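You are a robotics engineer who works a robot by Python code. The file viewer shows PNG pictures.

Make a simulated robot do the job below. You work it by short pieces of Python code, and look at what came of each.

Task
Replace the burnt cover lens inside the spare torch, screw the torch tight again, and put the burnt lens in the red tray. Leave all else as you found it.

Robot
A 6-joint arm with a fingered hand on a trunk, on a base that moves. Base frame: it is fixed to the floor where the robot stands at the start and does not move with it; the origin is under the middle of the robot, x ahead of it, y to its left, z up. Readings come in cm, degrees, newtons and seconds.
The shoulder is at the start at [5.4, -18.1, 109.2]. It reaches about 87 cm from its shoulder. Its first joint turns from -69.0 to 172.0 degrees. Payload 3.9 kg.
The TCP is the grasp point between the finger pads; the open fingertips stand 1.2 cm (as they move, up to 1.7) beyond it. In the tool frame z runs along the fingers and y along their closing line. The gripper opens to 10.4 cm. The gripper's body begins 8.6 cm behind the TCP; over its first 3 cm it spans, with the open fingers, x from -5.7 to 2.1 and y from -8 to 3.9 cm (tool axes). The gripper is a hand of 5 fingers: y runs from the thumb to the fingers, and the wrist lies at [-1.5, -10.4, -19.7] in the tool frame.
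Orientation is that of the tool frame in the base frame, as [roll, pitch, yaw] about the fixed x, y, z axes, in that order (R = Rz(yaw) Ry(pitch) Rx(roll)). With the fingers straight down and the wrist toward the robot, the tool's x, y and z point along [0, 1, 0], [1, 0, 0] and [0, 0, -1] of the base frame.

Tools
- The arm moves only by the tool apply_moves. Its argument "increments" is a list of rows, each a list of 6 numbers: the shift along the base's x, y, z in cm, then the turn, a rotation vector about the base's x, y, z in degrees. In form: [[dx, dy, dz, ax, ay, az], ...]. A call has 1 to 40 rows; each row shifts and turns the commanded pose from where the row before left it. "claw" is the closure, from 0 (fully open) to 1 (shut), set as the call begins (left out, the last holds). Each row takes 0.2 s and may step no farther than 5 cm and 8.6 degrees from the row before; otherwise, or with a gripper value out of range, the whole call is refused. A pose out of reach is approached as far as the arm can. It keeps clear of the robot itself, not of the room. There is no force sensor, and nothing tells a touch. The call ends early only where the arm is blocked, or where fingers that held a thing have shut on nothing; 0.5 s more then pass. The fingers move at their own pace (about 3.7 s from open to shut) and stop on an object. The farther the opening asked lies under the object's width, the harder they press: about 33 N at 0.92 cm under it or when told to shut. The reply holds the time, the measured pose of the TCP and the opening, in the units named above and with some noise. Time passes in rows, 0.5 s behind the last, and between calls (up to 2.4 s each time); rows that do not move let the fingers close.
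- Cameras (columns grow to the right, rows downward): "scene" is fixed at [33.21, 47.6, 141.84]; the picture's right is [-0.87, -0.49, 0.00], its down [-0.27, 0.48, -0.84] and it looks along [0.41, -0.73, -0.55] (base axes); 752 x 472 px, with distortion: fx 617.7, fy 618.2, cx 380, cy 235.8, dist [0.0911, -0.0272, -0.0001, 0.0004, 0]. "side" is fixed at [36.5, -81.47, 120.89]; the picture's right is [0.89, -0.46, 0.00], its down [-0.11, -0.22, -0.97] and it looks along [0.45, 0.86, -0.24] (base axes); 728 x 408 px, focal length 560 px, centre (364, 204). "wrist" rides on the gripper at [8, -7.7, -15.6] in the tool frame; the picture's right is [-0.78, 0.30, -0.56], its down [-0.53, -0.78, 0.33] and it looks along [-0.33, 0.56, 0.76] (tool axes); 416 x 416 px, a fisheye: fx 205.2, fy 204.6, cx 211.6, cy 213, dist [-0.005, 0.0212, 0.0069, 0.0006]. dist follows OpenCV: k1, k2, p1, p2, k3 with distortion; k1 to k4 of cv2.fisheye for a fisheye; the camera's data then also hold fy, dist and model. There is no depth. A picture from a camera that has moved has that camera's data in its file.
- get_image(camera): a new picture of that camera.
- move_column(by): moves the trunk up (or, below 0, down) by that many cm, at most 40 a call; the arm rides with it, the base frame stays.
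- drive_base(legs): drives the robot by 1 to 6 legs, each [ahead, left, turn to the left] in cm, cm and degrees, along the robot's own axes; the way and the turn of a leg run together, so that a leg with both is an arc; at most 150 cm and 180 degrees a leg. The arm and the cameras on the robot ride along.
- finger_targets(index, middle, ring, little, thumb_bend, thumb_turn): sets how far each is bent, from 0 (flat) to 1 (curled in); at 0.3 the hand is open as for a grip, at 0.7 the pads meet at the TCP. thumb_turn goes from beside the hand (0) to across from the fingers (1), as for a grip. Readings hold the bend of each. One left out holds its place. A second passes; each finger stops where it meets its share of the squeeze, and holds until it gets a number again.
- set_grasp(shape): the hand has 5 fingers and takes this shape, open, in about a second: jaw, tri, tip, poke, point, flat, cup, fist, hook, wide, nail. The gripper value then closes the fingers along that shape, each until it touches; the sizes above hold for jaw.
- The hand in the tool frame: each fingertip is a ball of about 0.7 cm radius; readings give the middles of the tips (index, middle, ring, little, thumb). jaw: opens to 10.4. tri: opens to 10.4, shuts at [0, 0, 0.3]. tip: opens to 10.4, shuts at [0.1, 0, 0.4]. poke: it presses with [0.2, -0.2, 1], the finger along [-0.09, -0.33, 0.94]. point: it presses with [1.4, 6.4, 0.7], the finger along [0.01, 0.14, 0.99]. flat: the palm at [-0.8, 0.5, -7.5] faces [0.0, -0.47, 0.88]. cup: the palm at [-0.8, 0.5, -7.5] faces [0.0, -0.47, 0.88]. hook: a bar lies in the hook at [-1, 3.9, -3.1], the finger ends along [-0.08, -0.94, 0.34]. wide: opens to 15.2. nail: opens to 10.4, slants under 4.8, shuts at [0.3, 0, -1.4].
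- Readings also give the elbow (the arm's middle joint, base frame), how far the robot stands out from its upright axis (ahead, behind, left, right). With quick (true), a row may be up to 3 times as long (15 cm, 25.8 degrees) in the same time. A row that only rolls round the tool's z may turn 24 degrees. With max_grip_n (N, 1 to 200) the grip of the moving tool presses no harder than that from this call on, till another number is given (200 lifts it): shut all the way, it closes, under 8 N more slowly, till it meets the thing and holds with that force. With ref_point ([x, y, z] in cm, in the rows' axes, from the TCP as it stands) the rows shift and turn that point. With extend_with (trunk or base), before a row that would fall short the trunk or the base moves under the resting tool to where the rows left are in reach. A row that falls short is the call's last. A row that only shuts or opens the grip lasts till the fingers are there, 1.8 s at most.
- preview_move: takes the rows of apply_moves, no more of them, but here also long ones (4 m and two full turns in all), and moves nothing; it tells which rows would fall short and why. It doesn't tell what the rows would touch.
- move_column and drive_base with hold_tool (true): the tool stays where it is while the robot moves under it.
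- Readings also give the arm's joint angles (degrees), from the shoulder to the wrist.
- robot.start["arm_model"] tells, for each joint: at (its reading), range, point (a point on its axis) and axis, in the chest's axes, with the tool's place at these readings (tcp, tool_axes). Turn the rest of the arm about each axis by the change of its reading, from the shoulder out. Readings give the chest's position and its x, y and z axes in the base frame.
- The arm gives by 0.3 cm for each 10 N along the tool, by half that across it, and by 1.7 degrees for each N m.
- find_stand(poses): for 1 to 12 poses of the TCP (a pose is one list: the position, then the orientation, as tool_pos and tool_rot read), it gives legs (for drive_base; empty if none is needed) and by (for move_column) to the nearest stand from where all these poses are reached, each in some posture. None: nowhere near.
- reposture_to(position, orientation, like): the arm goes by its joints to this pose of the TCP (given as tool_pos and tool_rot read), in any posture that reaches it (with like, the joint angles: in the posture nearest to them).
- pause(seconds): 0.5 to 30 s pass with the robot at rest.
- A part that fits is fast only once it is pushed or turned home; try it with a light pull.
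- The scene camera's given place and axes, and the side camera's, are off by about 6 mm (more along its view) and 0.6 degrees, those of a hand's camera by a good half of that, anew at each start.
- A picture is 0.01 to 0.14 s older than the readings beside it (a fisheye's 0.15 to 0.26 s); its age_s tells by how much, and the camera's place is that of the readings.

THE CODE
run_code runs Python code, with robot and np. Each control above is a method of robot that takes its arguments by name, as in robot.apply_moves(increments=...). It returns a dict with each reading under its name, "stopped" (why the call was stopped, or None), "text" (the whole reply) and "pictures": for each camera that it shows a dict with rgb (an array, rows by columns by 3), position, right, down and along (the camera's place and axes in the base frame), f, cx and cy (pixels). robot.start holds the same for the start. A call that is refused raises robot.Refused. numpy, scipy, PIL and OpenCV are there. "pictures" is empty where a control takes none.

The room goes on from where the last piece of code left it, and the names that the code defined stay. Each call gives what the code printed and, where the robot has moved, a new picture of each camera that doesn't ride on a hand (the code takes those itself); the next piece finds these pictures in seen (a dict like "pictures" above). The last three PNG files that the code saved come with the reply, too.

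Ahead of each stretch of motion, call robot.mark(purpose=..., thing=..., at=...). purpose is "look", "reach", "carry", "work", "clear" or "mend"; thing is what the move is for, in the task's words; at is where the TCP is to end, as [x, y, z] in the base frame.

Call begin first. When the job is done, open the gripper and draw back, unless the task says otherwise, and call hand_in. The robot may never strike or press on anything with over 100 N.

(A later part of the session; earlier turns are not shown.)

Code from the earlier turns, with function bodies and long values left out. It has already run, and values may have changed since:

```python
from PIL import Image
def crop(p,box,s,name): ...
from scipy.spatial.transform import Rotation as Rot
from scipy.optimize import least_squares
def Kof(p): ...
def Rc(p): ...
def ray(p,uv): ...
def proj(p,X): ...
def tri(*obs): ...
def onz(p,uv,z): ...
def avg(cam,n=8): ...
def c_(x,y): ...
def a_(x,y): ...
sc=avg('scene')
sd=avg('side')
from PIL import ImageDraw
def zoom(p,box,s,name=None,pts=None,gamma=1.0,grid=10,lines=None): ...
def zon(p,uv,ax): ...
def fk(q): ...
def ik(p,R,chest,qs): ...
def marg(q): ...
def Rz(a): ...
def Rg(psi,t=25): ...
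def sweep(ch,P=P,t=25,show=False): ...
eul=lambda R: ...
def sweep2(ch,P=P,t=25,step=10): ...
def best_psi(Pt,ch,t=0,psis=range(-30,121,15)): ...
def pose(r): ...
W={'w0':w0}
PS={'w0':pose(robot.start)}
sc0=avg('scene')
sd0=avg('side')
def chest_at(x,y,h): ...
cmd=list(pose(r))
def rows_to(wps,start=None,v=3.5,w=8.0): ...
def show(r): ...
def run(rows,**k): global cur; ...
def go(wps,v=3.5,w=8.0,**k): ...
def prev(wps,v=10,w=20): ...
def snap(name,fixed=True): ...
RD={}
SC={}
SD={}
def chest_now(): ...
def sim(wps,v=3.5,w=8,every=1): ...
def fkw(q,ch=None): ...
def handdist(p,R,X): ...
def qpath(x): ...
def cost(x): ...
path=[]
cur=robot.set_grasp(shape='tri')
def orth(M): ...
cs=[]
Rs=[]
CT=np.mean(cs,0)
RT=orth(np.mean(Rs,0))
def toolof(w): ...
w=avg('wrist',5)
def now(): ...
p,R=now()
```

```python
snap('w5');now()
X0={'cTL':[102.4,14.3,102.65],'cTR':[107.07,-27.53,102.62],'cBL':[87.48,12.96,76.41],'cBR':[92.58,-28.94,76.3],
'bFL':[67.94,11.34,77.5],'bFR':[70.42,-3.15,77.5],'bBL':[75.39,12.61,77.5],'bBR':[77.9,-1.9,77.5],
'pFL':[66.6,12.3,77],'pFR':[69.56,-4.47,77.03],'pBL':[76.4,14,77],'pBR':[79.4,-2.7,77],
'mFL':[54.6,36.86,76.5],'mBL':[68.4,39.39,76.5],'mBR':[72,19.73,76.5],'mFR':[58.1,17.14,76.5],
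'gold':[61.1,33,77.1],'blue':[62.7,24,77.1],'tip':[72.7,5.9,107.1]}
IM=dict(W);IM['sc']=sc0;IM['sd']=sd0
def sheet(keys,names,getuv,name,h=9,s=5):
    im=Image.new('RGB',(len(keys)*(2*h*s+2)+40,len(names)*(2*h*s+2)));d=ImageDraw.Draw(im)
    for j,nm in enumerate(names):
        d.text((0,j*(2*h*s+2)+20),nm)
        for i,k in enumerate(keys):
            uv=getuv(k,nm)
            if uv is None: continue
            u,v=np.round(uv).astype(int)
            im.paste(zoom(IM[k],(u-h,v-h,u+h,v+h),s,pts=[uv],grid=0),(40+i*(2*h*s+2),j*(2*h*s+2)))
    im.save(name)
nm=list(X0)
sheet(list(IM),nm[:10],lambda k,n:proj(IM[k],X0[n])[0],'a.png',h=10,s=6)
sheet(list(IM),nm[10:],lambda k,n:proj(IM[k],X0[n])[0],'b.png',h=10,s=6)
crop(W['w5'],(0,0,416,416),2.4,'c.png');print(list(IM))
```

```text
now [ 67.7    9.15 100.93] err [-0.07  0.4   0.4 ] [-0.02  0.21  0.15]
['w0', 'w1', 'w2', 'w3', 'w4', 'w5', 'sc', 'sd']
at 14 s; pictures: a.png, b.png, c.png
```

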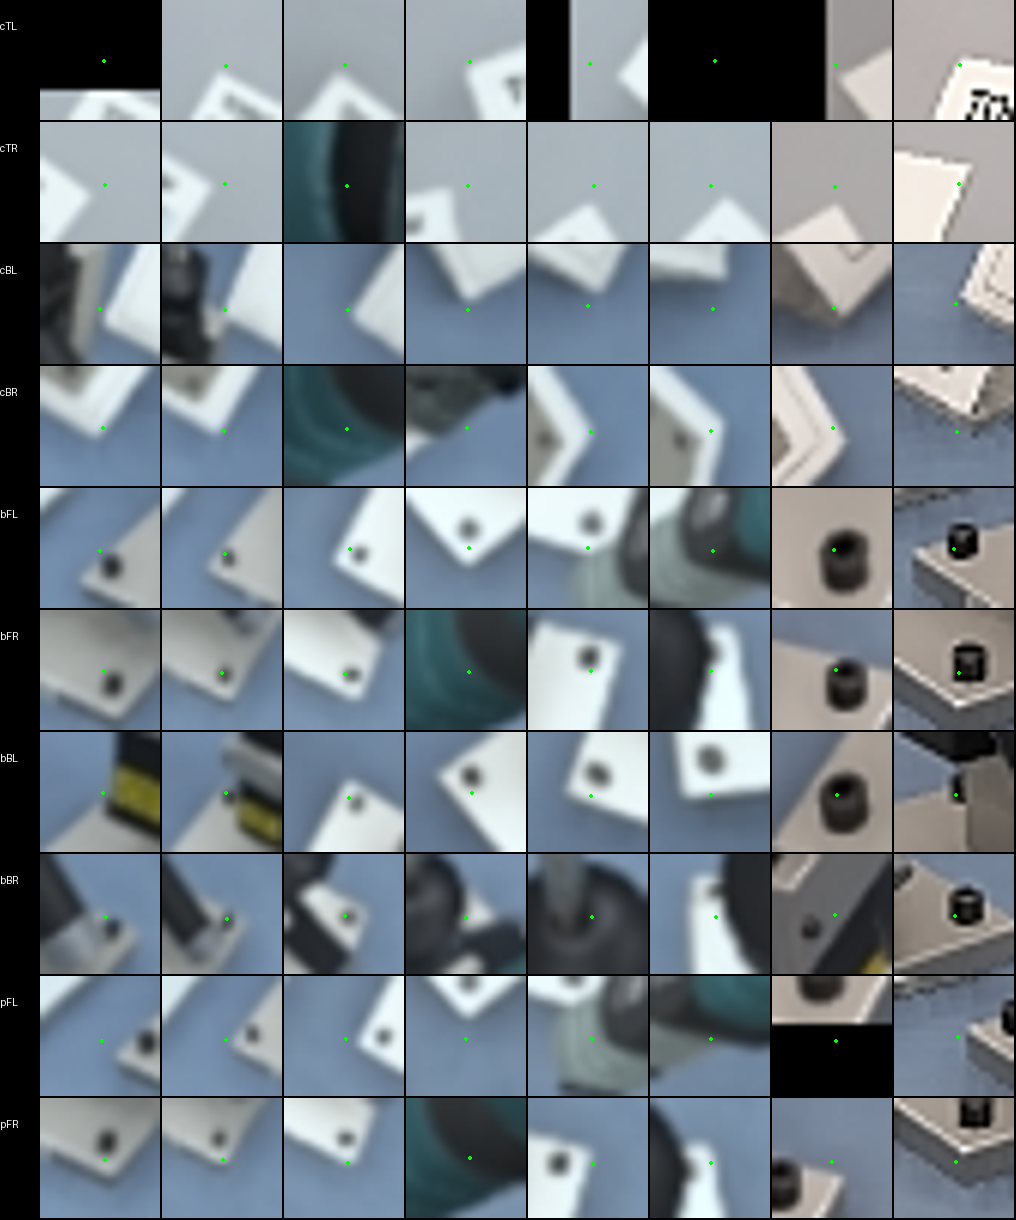

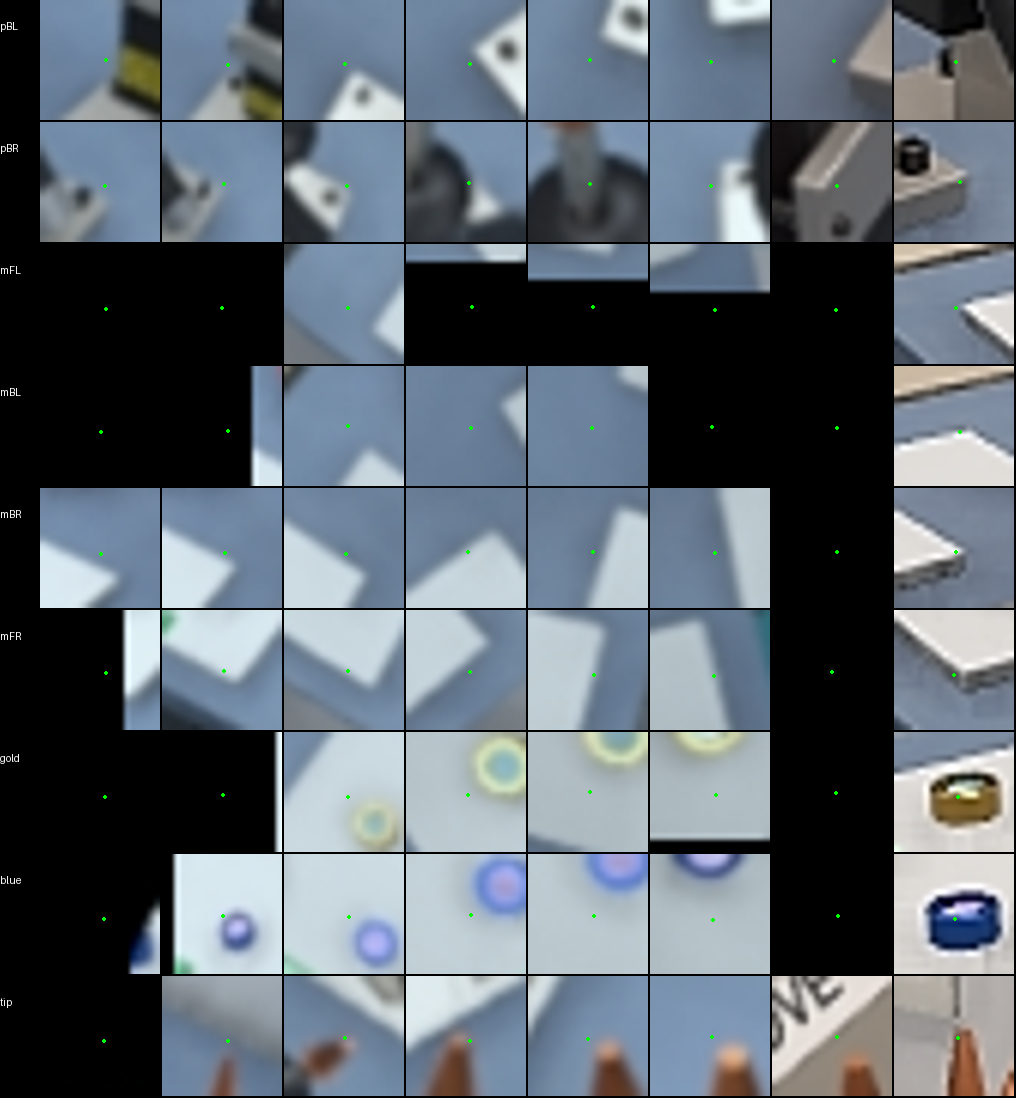

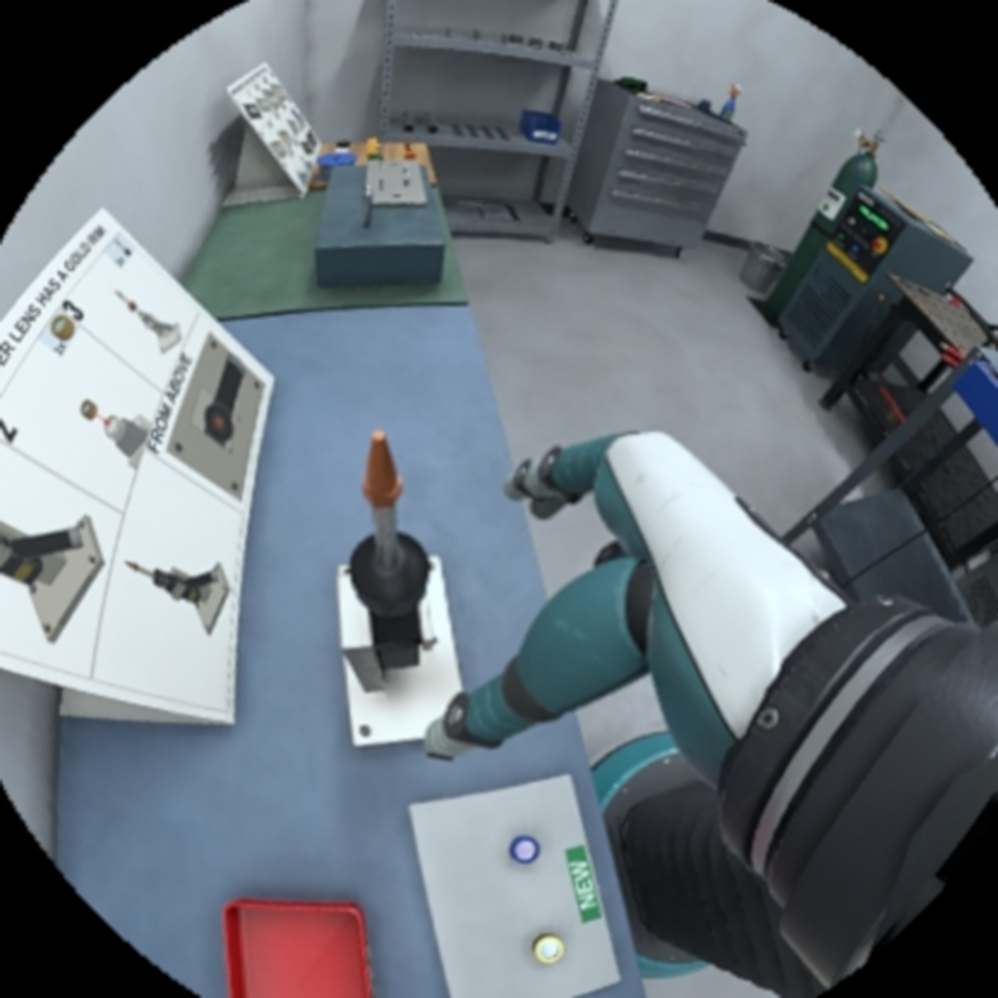

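```python
keys=list(IM)
raw={'cTL':dict(w1=(222,71),w2=(340,72),w3=(465,68),w4=(618,76),sc=(840,79),sd=(961,58)),
'cTR':dict(w0=(91,196),w1=(212,187),w3=(448,187),w4=(593,203),w5=(727,197),sc=(837,204),sd=(971,165)),
'cBL':dict(w0=(103,321),w2=(352,316),w3=(469,302),w4=(600,293),w5=(726,279),sc=(841,317),sd=(961,297)),
'cBR':dict(w0=(97,438),w1=(219,435),w4=(592,434),w5=(724,424),sc=(846,439),sd=(974,416)),
'bFL':dict(w0=(111,567),w1=(228,558),w2=(359,554),w3=(469,529),w4=(591,523),sc=(844,561),sd=(962,541)),
'bFR':dict(w0=(113,684),w1=(225,675),w2=(352,675),w4=(589,657),sc=(846,685),sd=(969,663)),
'bBL':dict(w1=(229,797),w2=(356,803),w3=(471,776),w4=(597,774),w5=(711,760),sc=(843,803)),
'bBR':dict(w0=(112,929),w2=(348,917),sd=(966,906)),
'pFL':dict(w2=(356,1044),w3=(468,1019),sd=(966,1027)),
'pFR':dict(w2=(355,1165),w4=(591,1149),sc=(843,1179),sd=(963,1154)),
'pBL':dict(w2=(355,70),w3=(474,50),w4=(601,38),w5=(712,25),sc=(849,65)),
'mFL':dict(w2=(373,329),w4=(611,254),sd=(962,306)),
'mBL':dict(w2=(369,449),w3=(501,405),w4=(618,382),sd=(968,430)),
'mBR':dict(w0=(120,578),w1=(236,567),w2=(366,576),w3=(494,531),w4=(619,507),sd=(965,551)),
'mFR':dict(w1=(236,683),w2=(372,688),w3=(489,641),w4=(606,625),w5=(701,620),sd=(965,675)),
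'gold':dict(w2=(375,823),w3=(505,766),w4=(619,737),sd=(965,785)),
'blue':dict(w1=(237,928),w2=(376,943),w3=(505,886),w4=(621,861),sd=(964,905)),
'tip':dict(w1=(228,1052),w2=(347,1046),w3=(460,1041),w4=(608,1050),w5=(732,1056),sc=(856,1061),sd=(965,1030))}
OB={}
for n_,d in raw.items():
    j=nm.index(n_)%10
    for k,(x,y) in d.items():
        u0=np.round(proj(IM[k],X0[n_])[0]); OB[k,n_]=u0-10+(np.array([x-40-122*keys.index(k),y-122*j])+.5)/6-.5
for n_,xy in dict(mBR=(409,804),gold=(548,949),blue=(524.5,849.5),mFL=(620,979)).items(): OB['w5',n_]=(np.array(xy)+.5)/2.4-.5
def rv(a): return Rot.from_rotvec(a,degrees=True).as_matrix()
def setcam(p,pos,M): q=dict(p);q['position']=pos;q['right'],q['down'],q['along']=M;return q
def BA(verbose=True):
    global CAL,XS,CAMS,TP
    names=sorted({n for k,n in OB});ks=[k for k in IM if any(a==k for a,b in OB)];wk=[k for k in ks if k[0]=='w']
    def unpack(x):
        cal=dict(sc=x[0:6],sd=x[6:12],w=x[12:18],od=x[18:21]);o=21;cams={};tp={}
        for k in('sc','sd'): cams[k]=setcam(IM[k],IM[k]['position']+cal[k][:3],rv(cal[k][3:])@orth(Rc(IM[k])))
        for k in wk:
            p,R=toolof(IM[k]);e=x[o:o+6];o+=6;p=p+e[:3];R=rv(e[3:])@R
            if k in('w0','w1'): p=Rz(cal['od'][2])@p+np.r_[cal['od'][:2],0];R=Rz(cal['od'][2])@R
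            tp[k]=(p,R,e);cams[k]=setcam(IM[k],p+R@(CT+cal['w'][:3]),rv(cal['w'][3:])@RT@R.T)
        return cal,cams,tp,dict(zip(names,x[o:].reshape(-1,3))),o
    sig=np.r_[[.5]*3,[.45]*3,[.5]*3,[.45]*3,[.25]*3,[.25]*3,[.5,.5,.4],([.08]*3+[.12]*3)*len(wk)]
    def f(x):
        cal,cams,tp,X,o=unpack(x);res=[x[:o]/sig]
        for k in ks:
            ns=[n for a,n in OB if a==k];res.append(((proj(cams[k],[X[n] for n in ns])-[OB[k,n] for n in ns])/.3).ravel())
        return np.concatenate(res)
    s=least_squares(f,np.r_[np.zeros(len(sig)),np.ravel([X0[n] for n in names])],loss='soft_l1',f_scale=2)
    CAL,CAMS,TP,XS,o=unpack(s.x);sd_=np.sqrt(np.diag(np.linalg.inv(s.jac.T@s.jac)))
    print('rms px',np.sqrt(np.mean(s.fun[o:]**2))*.3);print(CAL,'w sd',sd_[12:18])
    for k in wk: print(k,TP[k][2])
    if verbose:
        for i,n in enumerate(names): print(n,XS[n],sd_[o+3*i:o+3*i+3])
    for (k,n),uv in OB.items():
        e=proj(CAMS[k],XS[n])[0]-uv
        if np.linalg.norm(e)>.7: print('big',k,n,e)
BA()
```

```text
rms px 0.16492286465510558
{'sc': array([ 0.14, -0.11, -0.36, -0.45, -0.04,  0.43]), 'sd': array([-0.26, -0.44, -1.  , -0.21,  0.06,  0.13]), 'w': array([ 0.2 , -0.45, -0.9 ,  0.03, -0.27,  0.08]), 'od': array([-0.17, -0.36, -0.03])} w sd [0.11 0.1  0.31 0.11 0.1  0.14]
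w0 [-0.01  0.01  0.03  0.03 -0.02  0.03]
w1 [ 0.01 -0.02  0.   -0.09 -0.06 -0.01]
w2 [ 0.01  0.1  -0.03  0.14  0.04  0.03]
w3 [-0.11 -0.24 -0.12 -0.05  0.16 -0.21]
w4 [ 0.05  0.05  0.06 -0.05 -0.04 -0.1 ]
w5 [ 0.05  0.02  0.06  0.08 -0.01  0.38]
bBL [75.39 11.97 77.2 ] [0.13 0.1  0.37]
bBR [77.91 -2.42 77.2 ] [0.14 0.13 0.37]
bFL [67.85 10.67 77.21] [0.12 0.1  0.36]
bFR [70.37 -3.81 77.22] [0.12 0.11 0.36]
blue [62.31 22.01 77.55] [0.13 0.12 0.37]
cBL [87.33 12.43 76.18] [0.15 0.11 0.37]
cBR [ 92.44 -29.6   76.23] [0.17 0.17 0.38]
cTL [102.28  14.2  102.34] [0.19 0.13 0.34]
cTR [107.32 -27.7  102.39] [0.2  0.18 0.34]
gold [60.73 30.99 77.48] [0.15 0.14 0.37]
mBL [68.1  37.84 76.37] [0.16 0.16 0.39]
mBR [71.61 18.03 76.41] [0.13 0.11 0.37]
mFL [54.35 35.32 76.34] [0.16 0.16 0.37]
mFR [57.86 15.61 76.28] [0.13 0.12 0.36]
pBL [76.27 13.26 76.78] [0.14 0.11 0.38]
pFL [66.49 11.57 76.8 ] [0.13 0.12 0.37]
pFR [69.45 -5.15 76.7 ] [0.12 0.11 0.36]
tip [ 72.56   5.55 106.66] [0.12 0.09 0.32]
at 14 s; pictures: none, as the robot has not moved
```

```python
def fx(k,p): return setcam(p,CAMS[k]['position'],Rc(CAMS[k]))
def wcam(w,tp=None):
    p,R=tp if tp is not None else toolof(w); return setcam(w,p+R@(CT+CAL['w'][:3]),rv(CAL['w'][3:])@RT@R.T)
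th=np.linspace(0,2*np.pi,49)
def ball(cam,c,r=.7):
    d=c-cam['position'];d/=np.linalg.norm(d);a=np.cross(d,[0,0,1]);a/=np.linalg.norm(a);b=np.cross(d,a)
    return proj(cam,c+r*(np.cos(th)[:,None]*a+np.sin(th)[:,None]*b))
def ring(cam,c,r): return proj(cam,np.array(c)+r*np.c_[np.cos(th),np.sin(th),0*th])
def tipsw(rd,tp): return np.array(rd['fingertips'])[[0,1,4]]@tp[1].T+tp[0]
def around(cam,X,h,s,lines=None,gamma=.7,pts=None,grid=5):
    u,v=np.round(proj(cam,X)[0]).astype(int);return zoom(cam,(u-h,v-h,u+h,v+h),s,lines=lines,gamma=gamma,grid=grid,pts=pts)
def tile(ims,name,cols=3):
    w=max(i.width for i in ims);h=max(i.height for i in ims);im=Image.new('RGB',(w*min(cols,len(ims)),h*(-(-len(ims)//cols))))
    for i,x in enumerate(ims): im.paste(x,(i%cols*w,i//cols*h))
    im.save(name)
RD['w0']=robot.start;SC['w0']=sc;SD['w0']=sd
ims=[]
for cam,k,i,h in[(CAMS['w5'],'w5',0,20),(CAMS['w5'],'w5',2,20),(fx('sd',SD['w5']),'w5',0,20),(fx('sd',SD['w4']),'w4',0,20),(fx('sd',SD['w3']),'w3',0,20),(fx('sd',SD['w3']),'w3',2,20),(fx('sc',SC['w3']),'w3',0,20),(fx('sc',SC['w3']),'w3',2,20),(fx('sc',sc),'w0',0,20),(fx('sc',sc),'w0',2,20),(fx('sd',sd),'w0',1,20),(fx('sd',sd),'w0',2,20)]:
    T=tipsw(RD[k],TP[k]);ims.append(around(cam,T[i],h,10,[ball(cam,t) for t in T]))
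tile(ims[:6],'a.png');tile(ims[6:],'b.png')
```

```text
at 14 s; pictures: a.png, b.png
```

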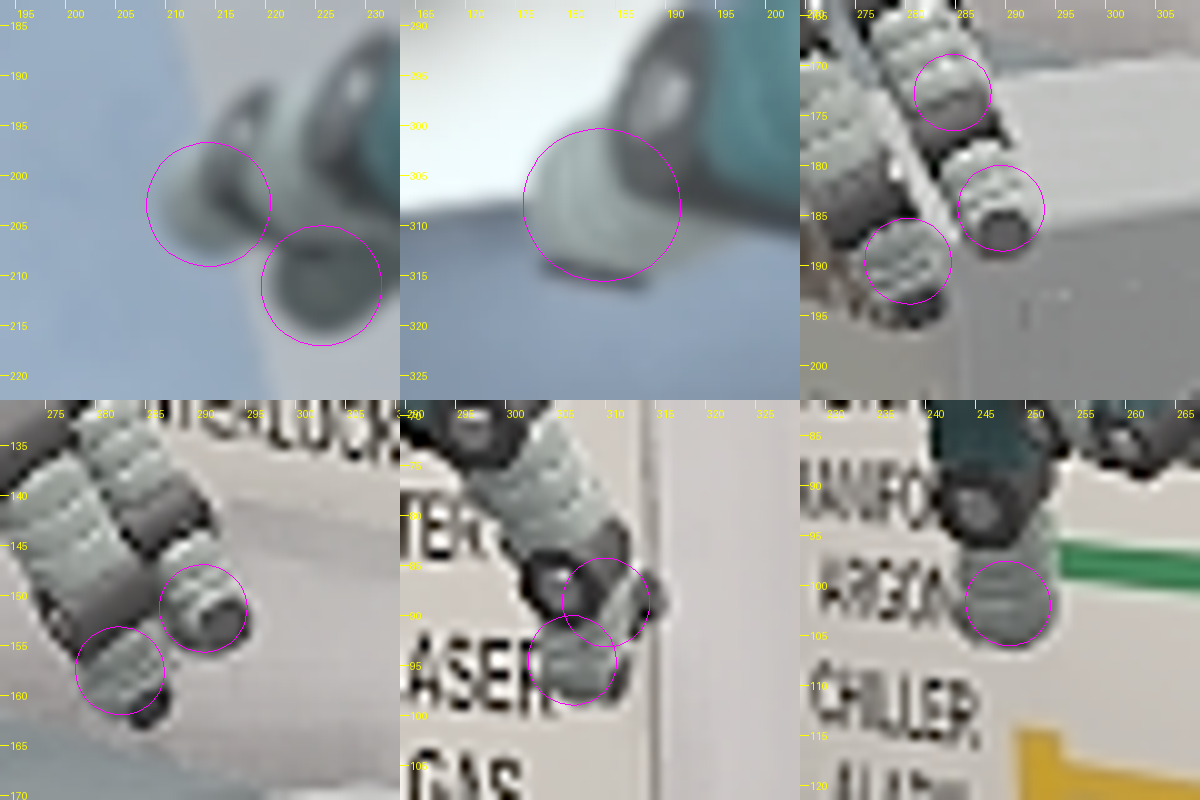

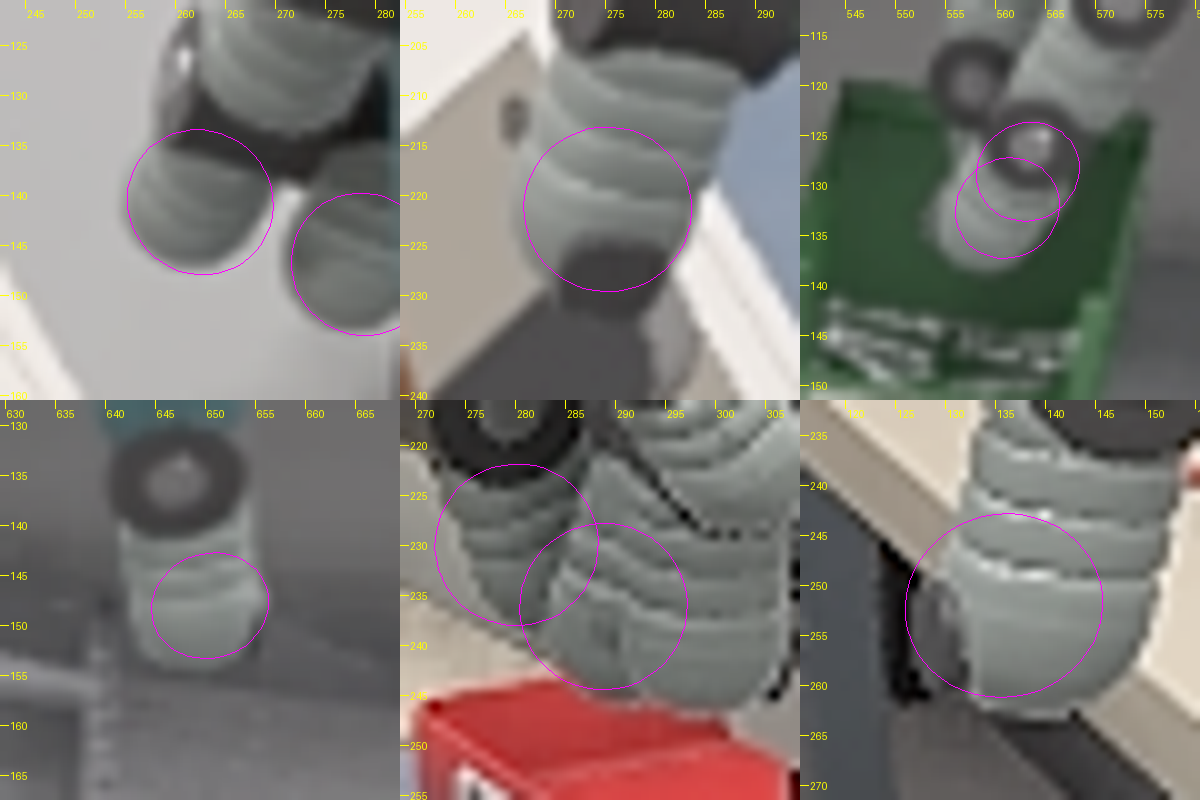

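```python
FO=[('w','w5',0,(214.2,202.5)),('w','w5',1,(225.4,210.4)),('w','w5',2,(183,307.8)),('sd','w5',0,(288.8,185.2)),('sd','w4',0,(291.2,151.5)),('sd','w4',1,(282.9,157.8)),('sd','w3',1,(307.7,95)),('sd','w3',0,(311,88.7)),('sd','w3',2,(248.2,102)),('sc','w3',0,(261.2,140.1)),('sc','w3',1,(277,146.7)),('sc','w3',2,(273.9,221.7)),('sc','w0',0,(558.2,133.5)),('sc','w0',2,(648.3,149.3)),('sd','w0',2,(140,253.5))]
def BA(verbose=True):
    global CAL,XS,CAMS,TP
    names=sorted({n for k,n in OB});ks=[k for k in IM if any(a==k for a,b in OB)];wk=[k for k in ks if k[0]=='w']
    T0={k:toolof(IM[k]) for k in wk}
    def unpack(x):
        cal=dict(sc=x[0:6],sd=x[6:12],w=x[12:18],od=x[18:21]);o=21;cams={};tp={}
        for k in('sc','sd'): cams[k]=setcam(IM[k],IM[k]['position']+cal[k][:3],rv(cal[k][3:])@orth(Rc(IM[k])))
        for k in wk:
            p,R=T0[k];e=x[o:o+6];o+=6;p=p+e[:3];R=rv(e[3:])@R
            if k in('w0','w1'): p=Rz(cal['od'][2])@p+np.r_[cal['od'][:2],0];R=Rz(cal['od'][2])@R
            tp[k]=(p,R,e);cams[k]=setcam(IM[k],p+R@(CT+cal['w'][:3]),rv(cal['w'][3:])@RT@R.T)
        return cal,cams,tp,dict(zip(names,x[o:].reshape(-1,3))),o
    sig=np.r_[[.7]*3,[.45]*3,[.7]*3,[.45]*3,[.5]*3,[.25]*3,[.5,.5,.4],([.1]*3+[.15]*3)*len(wk)]
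    NS={k:[n for a,n in OB if a==k] for k in ks}
    def f(x):
        cal,cams,tp,X,o=unpack(x);res=[x[:o]/sig]
        for k in ks:
            ns=NS[k];res.append(((proj(cams[k],[X[n] for n in ns])-[OB[k,n] for n in ns])/.25).ravel())
        for c,k,i,uv in FO: res.append((proj(cams[k if c=='w' else c],tipsw(RD[k],tp[k])[i])[0]-uv)/.6)
        return np.concatenate(res)
    s=least_squares(f,np.r_[np.zeros(len(sig)),np.ravel([X0[n] for n in names])],loss='soft_l1',f_scale=2,ftol=1e-5)
    CAL,CAMS,TP,XS,o=unpack(s.x);sd_=np.sqrt(np.diag(np.linalg.inv(s.jac.T@s.jac)))
    print('rms',np.sqrt(np.mean(s.fun[o:]**2)));print(CAL,'w sd',sd_[12:18])
    for k in wk: print(k,TP[k][2])
    if verbose:
        for i,n in enumerate(names): print(n,XS[n],sd_[o+3*i:o+3*i+3])
    for (k,n),uv in OB.items():
        e=proj(CAMS[k],XS[n])[0]-uv
        if np.linalg.norm(e)>.7: print('big',k,n,e)
BA()
A=XS['tip'][:2].copy();zt=XS['tip'][2]
def nutlines(cam,A,zt): return [ring(cam,[*A,zt-dz],r) for dz,r in[(0,.2),(3.6,.7),(9.4,.5),(10.3,2.05),(12.1,2.05)]]
ims=[around(c,[*A,96],h,200/h,nutlines(c,A,zt),gamma=.55) for c,h in[(CAMS['sd'],20),(CAMS['sc'],25),(CAMS['w0'],20),(CAMS['w3'],20),(CAMS['w4'],25),(CAMS['w5'],25)]]
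tile(ims,'a.png')
zoom(sd0,(295,185,345,235),20,'b.png',gamma=.6,grid=5)
```

```text
rms 0.6802875805795581
{'sc': array([ 0.12, -0.2 , -0.37, -0.46, -0.02,  0.43]), 'sd': array([-0.28, -0.12, -0.95, -0.22,  0.04,  0.12]), 'w': array([ 0.15, -0.48, -0.93,  0.06, -0.26,  0.09]), 'od': array([-0.01, -0.23,  0.04])} w sd [0.05 0.06 0.07 0.11 0.09 0.12]
w0 [ 0.02  0.02 -0.03  0.07 -0.    0.04]
w1 [-0.02 -0.03 -0.01 -0.1  -0.04 -0.03]
w2 [ 0.02  0.19 -0.07  0.15  0.03  0.04]
w3 [-0.06 -0.2  -0.07 -0.1   0.19 -0.26]
w4 [ 0.04  0.05  0.12 -0.1  -0.04 -0.13]
w5 [-0.   -0.02  0.12  0.07 -0.02  0.4 ]
bBL [75.29 12.   77.38] [0.09 0.09 0.15]
bBR [77.8  -2.34 77.38] [0.1  0.12 0.14]
bFL [67.77 10.7  77.39] [0.08 0.09 0.13]
bFR [70.28 -3.74 77.41] [0.08 0.09 0.13]
blue [62.24 22.01 77.74] [0.09 0.1  0.14]
cBL [87.2  12.47 76.37] [0.1  0.1  0.15]
cBR [ 92.29 -29.44  76.41] [0.13 0.15 0.15]
cTL [102.1   14.22 102.45] [0.13 0.11 0.11]
cTR [107.13 -27.54 102.5 ] [0.15 0.16 0.12]
gold [60.67 30.97 77.68] [0.1  0.12 0.15]
mBL [68.03 37.79 76.57] [0.12 0.14 0.17]
mBR [71.52 18.05 76.6 ] [0.09 0.1  0.15]
mFL [54.31 35.28 76.54] [0.12 0.14 0.16]
mFR [57.81 15.63 76.48] [0.09 0.1  0.14]
pBL [76.17 13.29 76.96] [0.09 0.09 0.16]
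pFL [66.41 11.6  76.99] [0.09 0.1  0.14]
pFR [69.36 -5.06 76.89] [0.09 0.1  0.13]
tip [ 72.46   5.6  106.76] [0.06 0.07 0.07]
at 14 s; pictures: a.png, b.png
```

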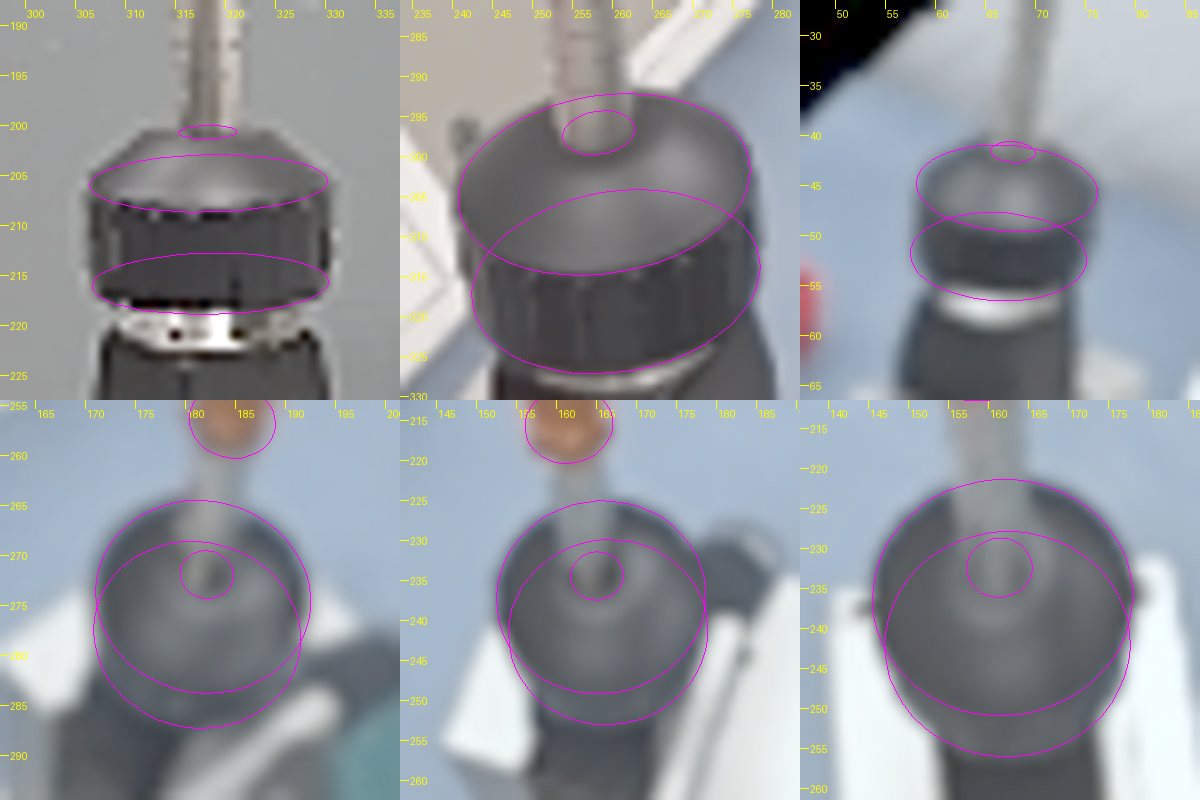

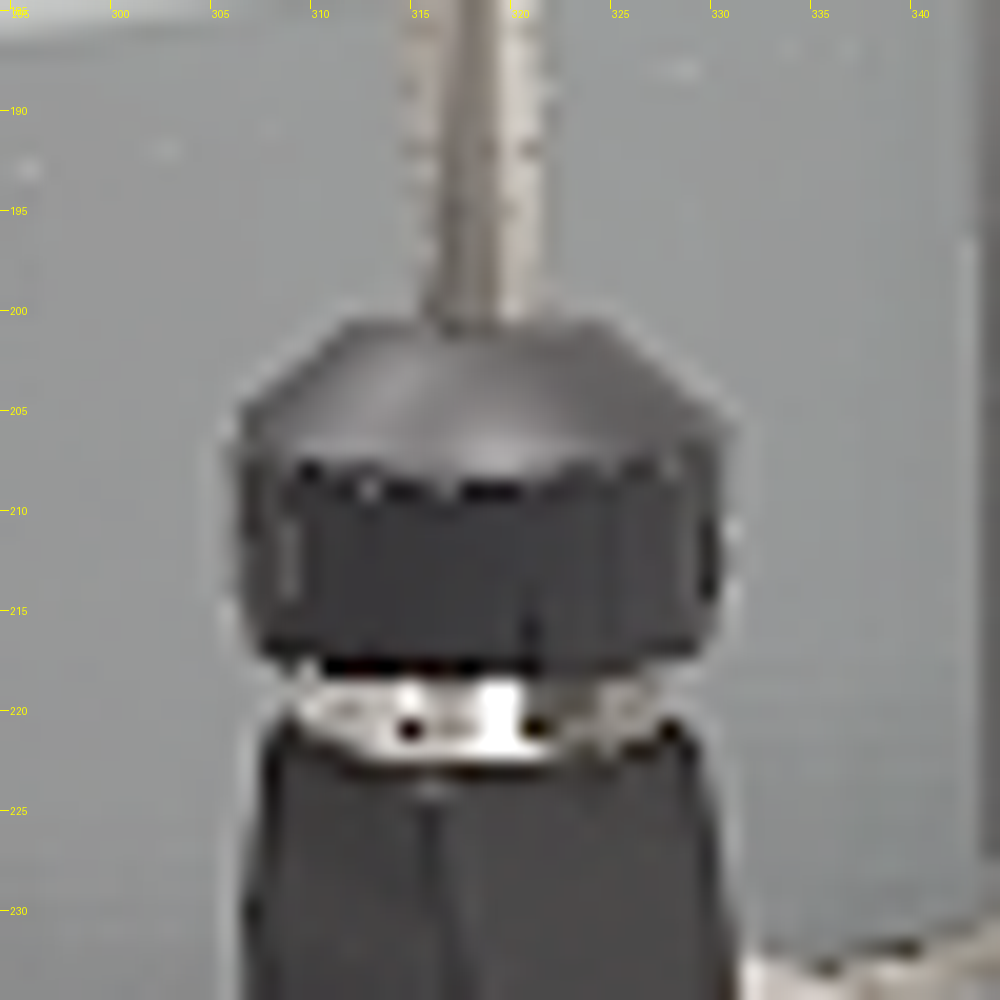

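```python
A=np.array([72.47,5.6]);TILT=24
G=np.array([0,.06,.9])
def gp(psi,z,A_=None,G_=None):
    R=Rg(psi,TILT);return np.r_[A if A_ is None else A_,z]-R@(G if G_ is None else G_),R
cmd[0]=cmd[0]+np.array([-.06,.38,.42])
sim([gp(-120,95.7)],v=2)
go([gp(-120,95.7)],v=1.3,claw=.38)
cur=robot.pause(seconds=.5);show(cur)
snap('w6');now()
def view(k,A_=None,z_=None,name='a.png',tp=None):
    A_=A if A_ is None else A_; z_=zt if z_ is None else z_
    tp=tp or toolof(W[k]);T=tipsw(RD[k],tp);ims=[]
    for c,h in[(fx('sd',SD[k]),30),(fx('sc',SC[k]),45),(wcam(W[k],tp),50)]:
        ims.append(around(c,[*A_,z_-10.7],h,300/h,nutlines(c,A_,z_)+[ball(c,t) for t in T],gamma=.6,grid=10))
    ims.append(zoom(W[k],(0,0,416,416),600/416,grid=0))
    tile(ims,name,2);print('tips rel nut bottom',T-np.r_[A_,z_-12.06])
view('w6')
```

```text
1 [68.83  8.31 99.84] [  22.    1.    0.   93.  -47. -111.  113.] 0.0 marg 4.3
2 [69.94  7.48 98.74] [  24.    2.    0.   88.  -45. -111.  117.] 0.0 marg 4.4
3 [71.06  6.66 97.63] [  26.    3.    0.   83.  -43. -110.  121.] 0.0 marg 4.9
4 [72.18  5.83 96.52] [  28.    5.    0.   77.  -41. -109.  125.] 0.0 marg 5.6
t 16.2 stopped None pos [72.33  5.8  96.42] err [ 0.15 -0.03 -0.1 ] roterr [-0.1  -0.17  0.3 ] open 6.47 
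 q [27.8, 4.2, 0.0, 78.0, -41.7, -109.3, 124.4] chest [14.58, 34.28, 132.3] 
 tips [[0.86, 3.9, 0.39], [-0.75, 3.95, 0.41], [-2.5, -0.78, -5.49], [-3.65, -0.86, -6.18], [0.01, -4.0, 0.32]] [0.46, 0.45, 0.95, 0.96, 0.45, 0.99]
t 16.7 stopped None pos [72.34  5.84 96.37] err [ 0.16  0.01 -0.15] roterr [-0.13 -0.04  0.16] open 6.47 
 q [27.9, 4.1, 0.0, 77.7, -41.6, -109.3, 124.4] chest [14.57, 34.28, 132.29] 
 tips [[0.86, 3.9, 0.39], [-0.75, 3.95, 0.41], [-2.5, -0.78, -5.49], [-3.65, -0.86, -6.18], [0.01, -4.0, 0.32]] [0.46, 0.45, 0.95, 0.96, 0.45, 0.99]
now [72.43  5.88 96.25] err [ 0.25  0.04 -0.27] [-0.04 -0.11  0.17]
tips rel nut bottom [[-1.16 -3.57  1.55]
 [-2.45 -2.89  0.87]
 [ 2.07  3.68  1.27]]
at 17 s; pictures: scene, side, a.png
```

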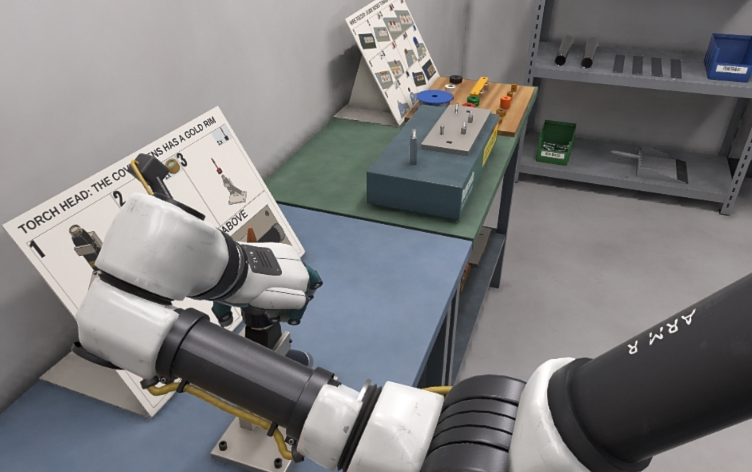

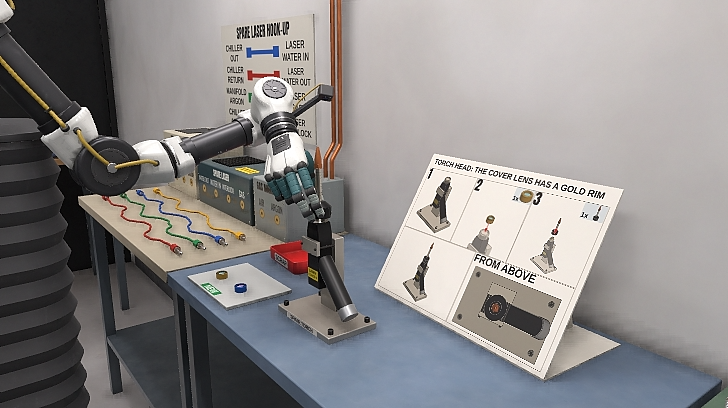

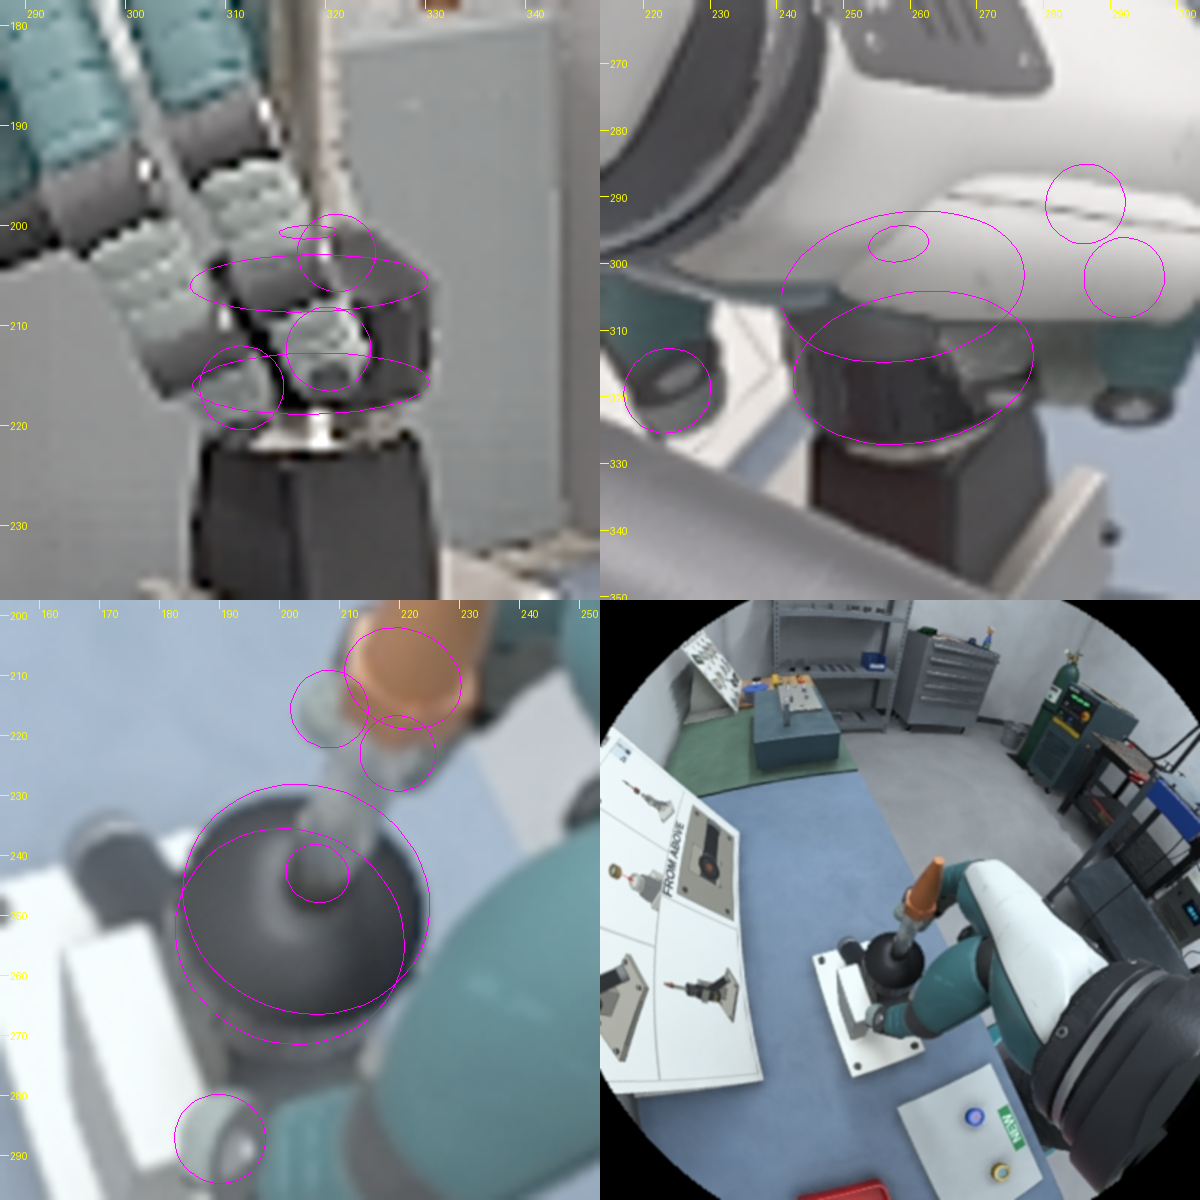

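```python
def locate(k,obs,sp=.15):
    # obs: (camera, kind, point, pixel, sigma); kind 'W' world point seen by wrist, 'T' tool point seen by a fixed camera
    p0,R0=toolof(W[k]);p1,R1=pose(RD[k]);p0=(p0+p1)/2;R0=orth(R0+R1)
    def f(x):
        p=p0+x[:3];R=rv(x[3:])@R0;res=[x[:3]/sp,x[3:]/.15]
        for c,X,uv,s in obs:
            if c=='w': res.append((proj(wcam(W[k],(p,R)),X)[0]-uv)/s)
            else: res.append((proj(CAMS[c],p+R@np.array(X))[0]-uv)/s)
        return np.concatenate(res)
    s=least_squares(f,np.zeros(6));print('locate d',s.x,'res',s.fun[6:]);return p0+s.x[:3],rv(s.x[3:])@R0
c=wcam(W['w6']);ft=RD['w6']['fingertips']
uvn=proj(c,[*A,95.6])[0]+[-.7,2.0]
tp=locate('w6',[('w',[*A,95.6],uvn,.4),('w',[*A,zt],((938-600)*416/600-.5,(861-600)*416/600-.5),1),('sd',ft[0],(319.0,212.2),.5)])
print(tp[0],tp[0]-cmd[0],'nut in tool',tp[1].T@(np.r_[A,95.7]-tp[0]))
view('w6',tp=tp)
```

```text
locate d [-0.08 -0.14  0.05  0.04 -0.   -0.04] res [-0.82 -0.12 -0.06 -0.62  2.05 -0.25]
[72.31  5.72 96.36] [ 0.13 -0.11 -0.16] nut in tool [-0.09  0.03  0.68]
tips rel nut bottom [[-1.28 -3.73  1.66]
 [-2.58 -3.05  0.98]
 [ 1.95  3.52  1.37]]
at 17 s; pictures: a.png
```

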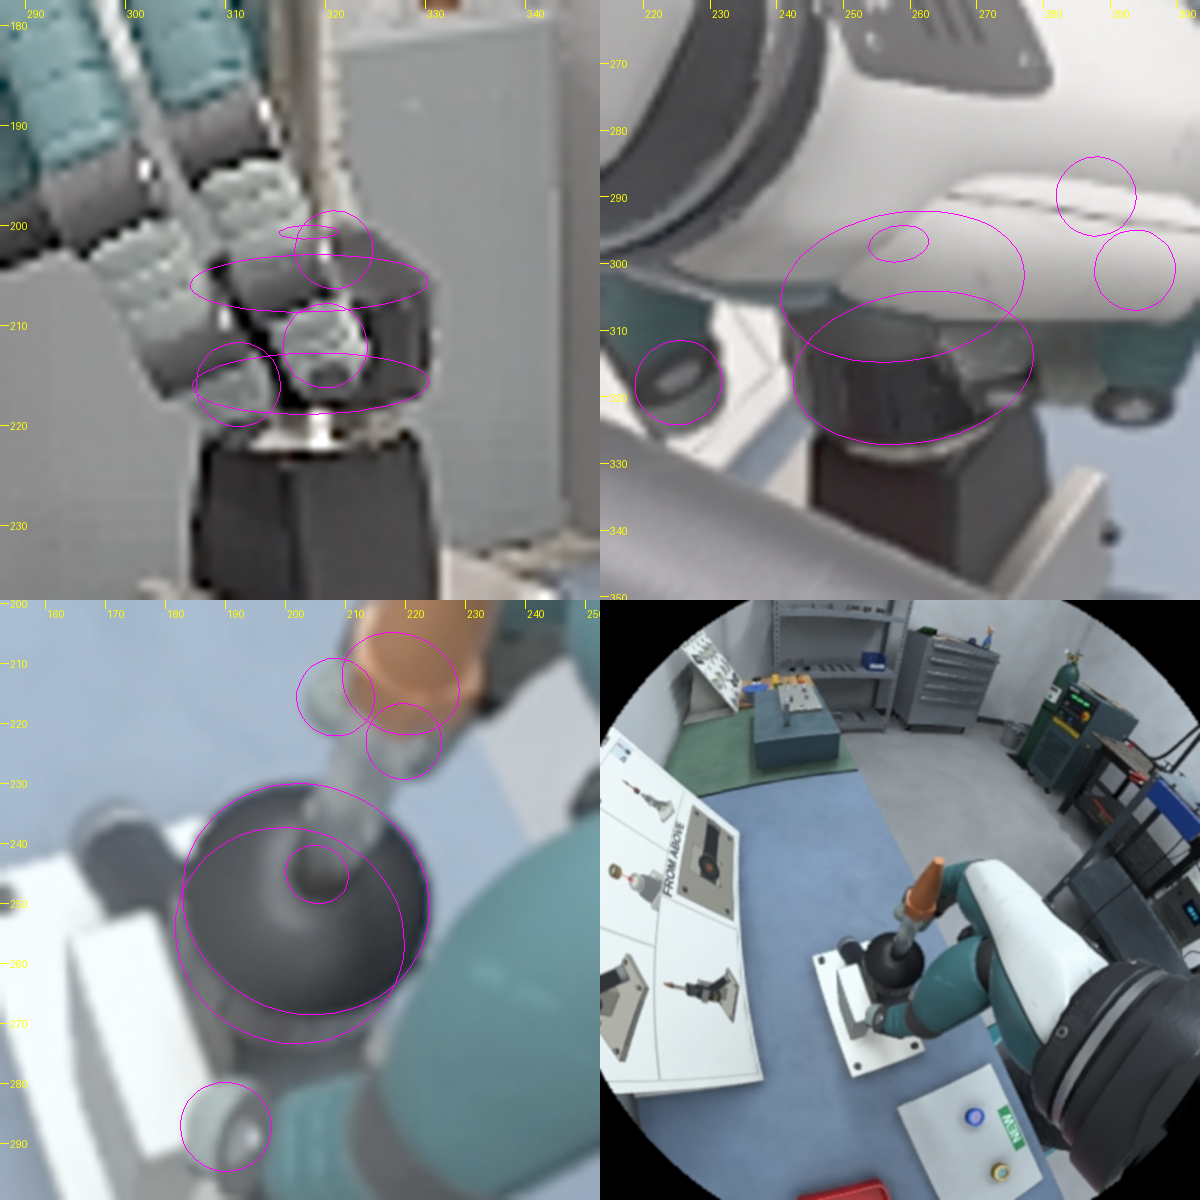

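```python
cmd[0]=tp[0].copy();G=np.array([.03,.06,.38])
t_=gp(-120,95.72);print(t_[0]-cmd[0])
Z=[[0.]*6]
run(rows_to([t_])+Z*5,claw=1.0)
snap('w7');now();view('w7')
```

```text
[ 0.03  0.02 -0.31]
t 19.0 stopped None pos [72.32  5.84 96.05] err [-0.02  0.1  -0.  ] roterr [-0.08  0.05  0.26] open 2.79 
 q [27.7, 4.1, 0.0, 77.7, -41.6, -109.0, 124.6] chest [14.61, 34.26, 132.22] 
 tips [[0.89, 2.33, 0.37], [-1.17, 2.33, 0.42], [-2.51, -0.71, -6.31], [-3.62, -0.84, -6.77], [0.1, -2.42, 0.31]] [0.58, 0.58, 1.0, 1.0, 0.56, 1.0]
now [72.44  5.71 96.09] err [ 0.1  -0.04  0.04] [0.06 0.01 0.26]
tips rel nut bottom [[-0.35 -2.4   1.41]
 [-1.96 -1.47  0.53]
 [ 1.36  2.1   1.15]]
at 19 s; pictures: scene, side, a.png
```

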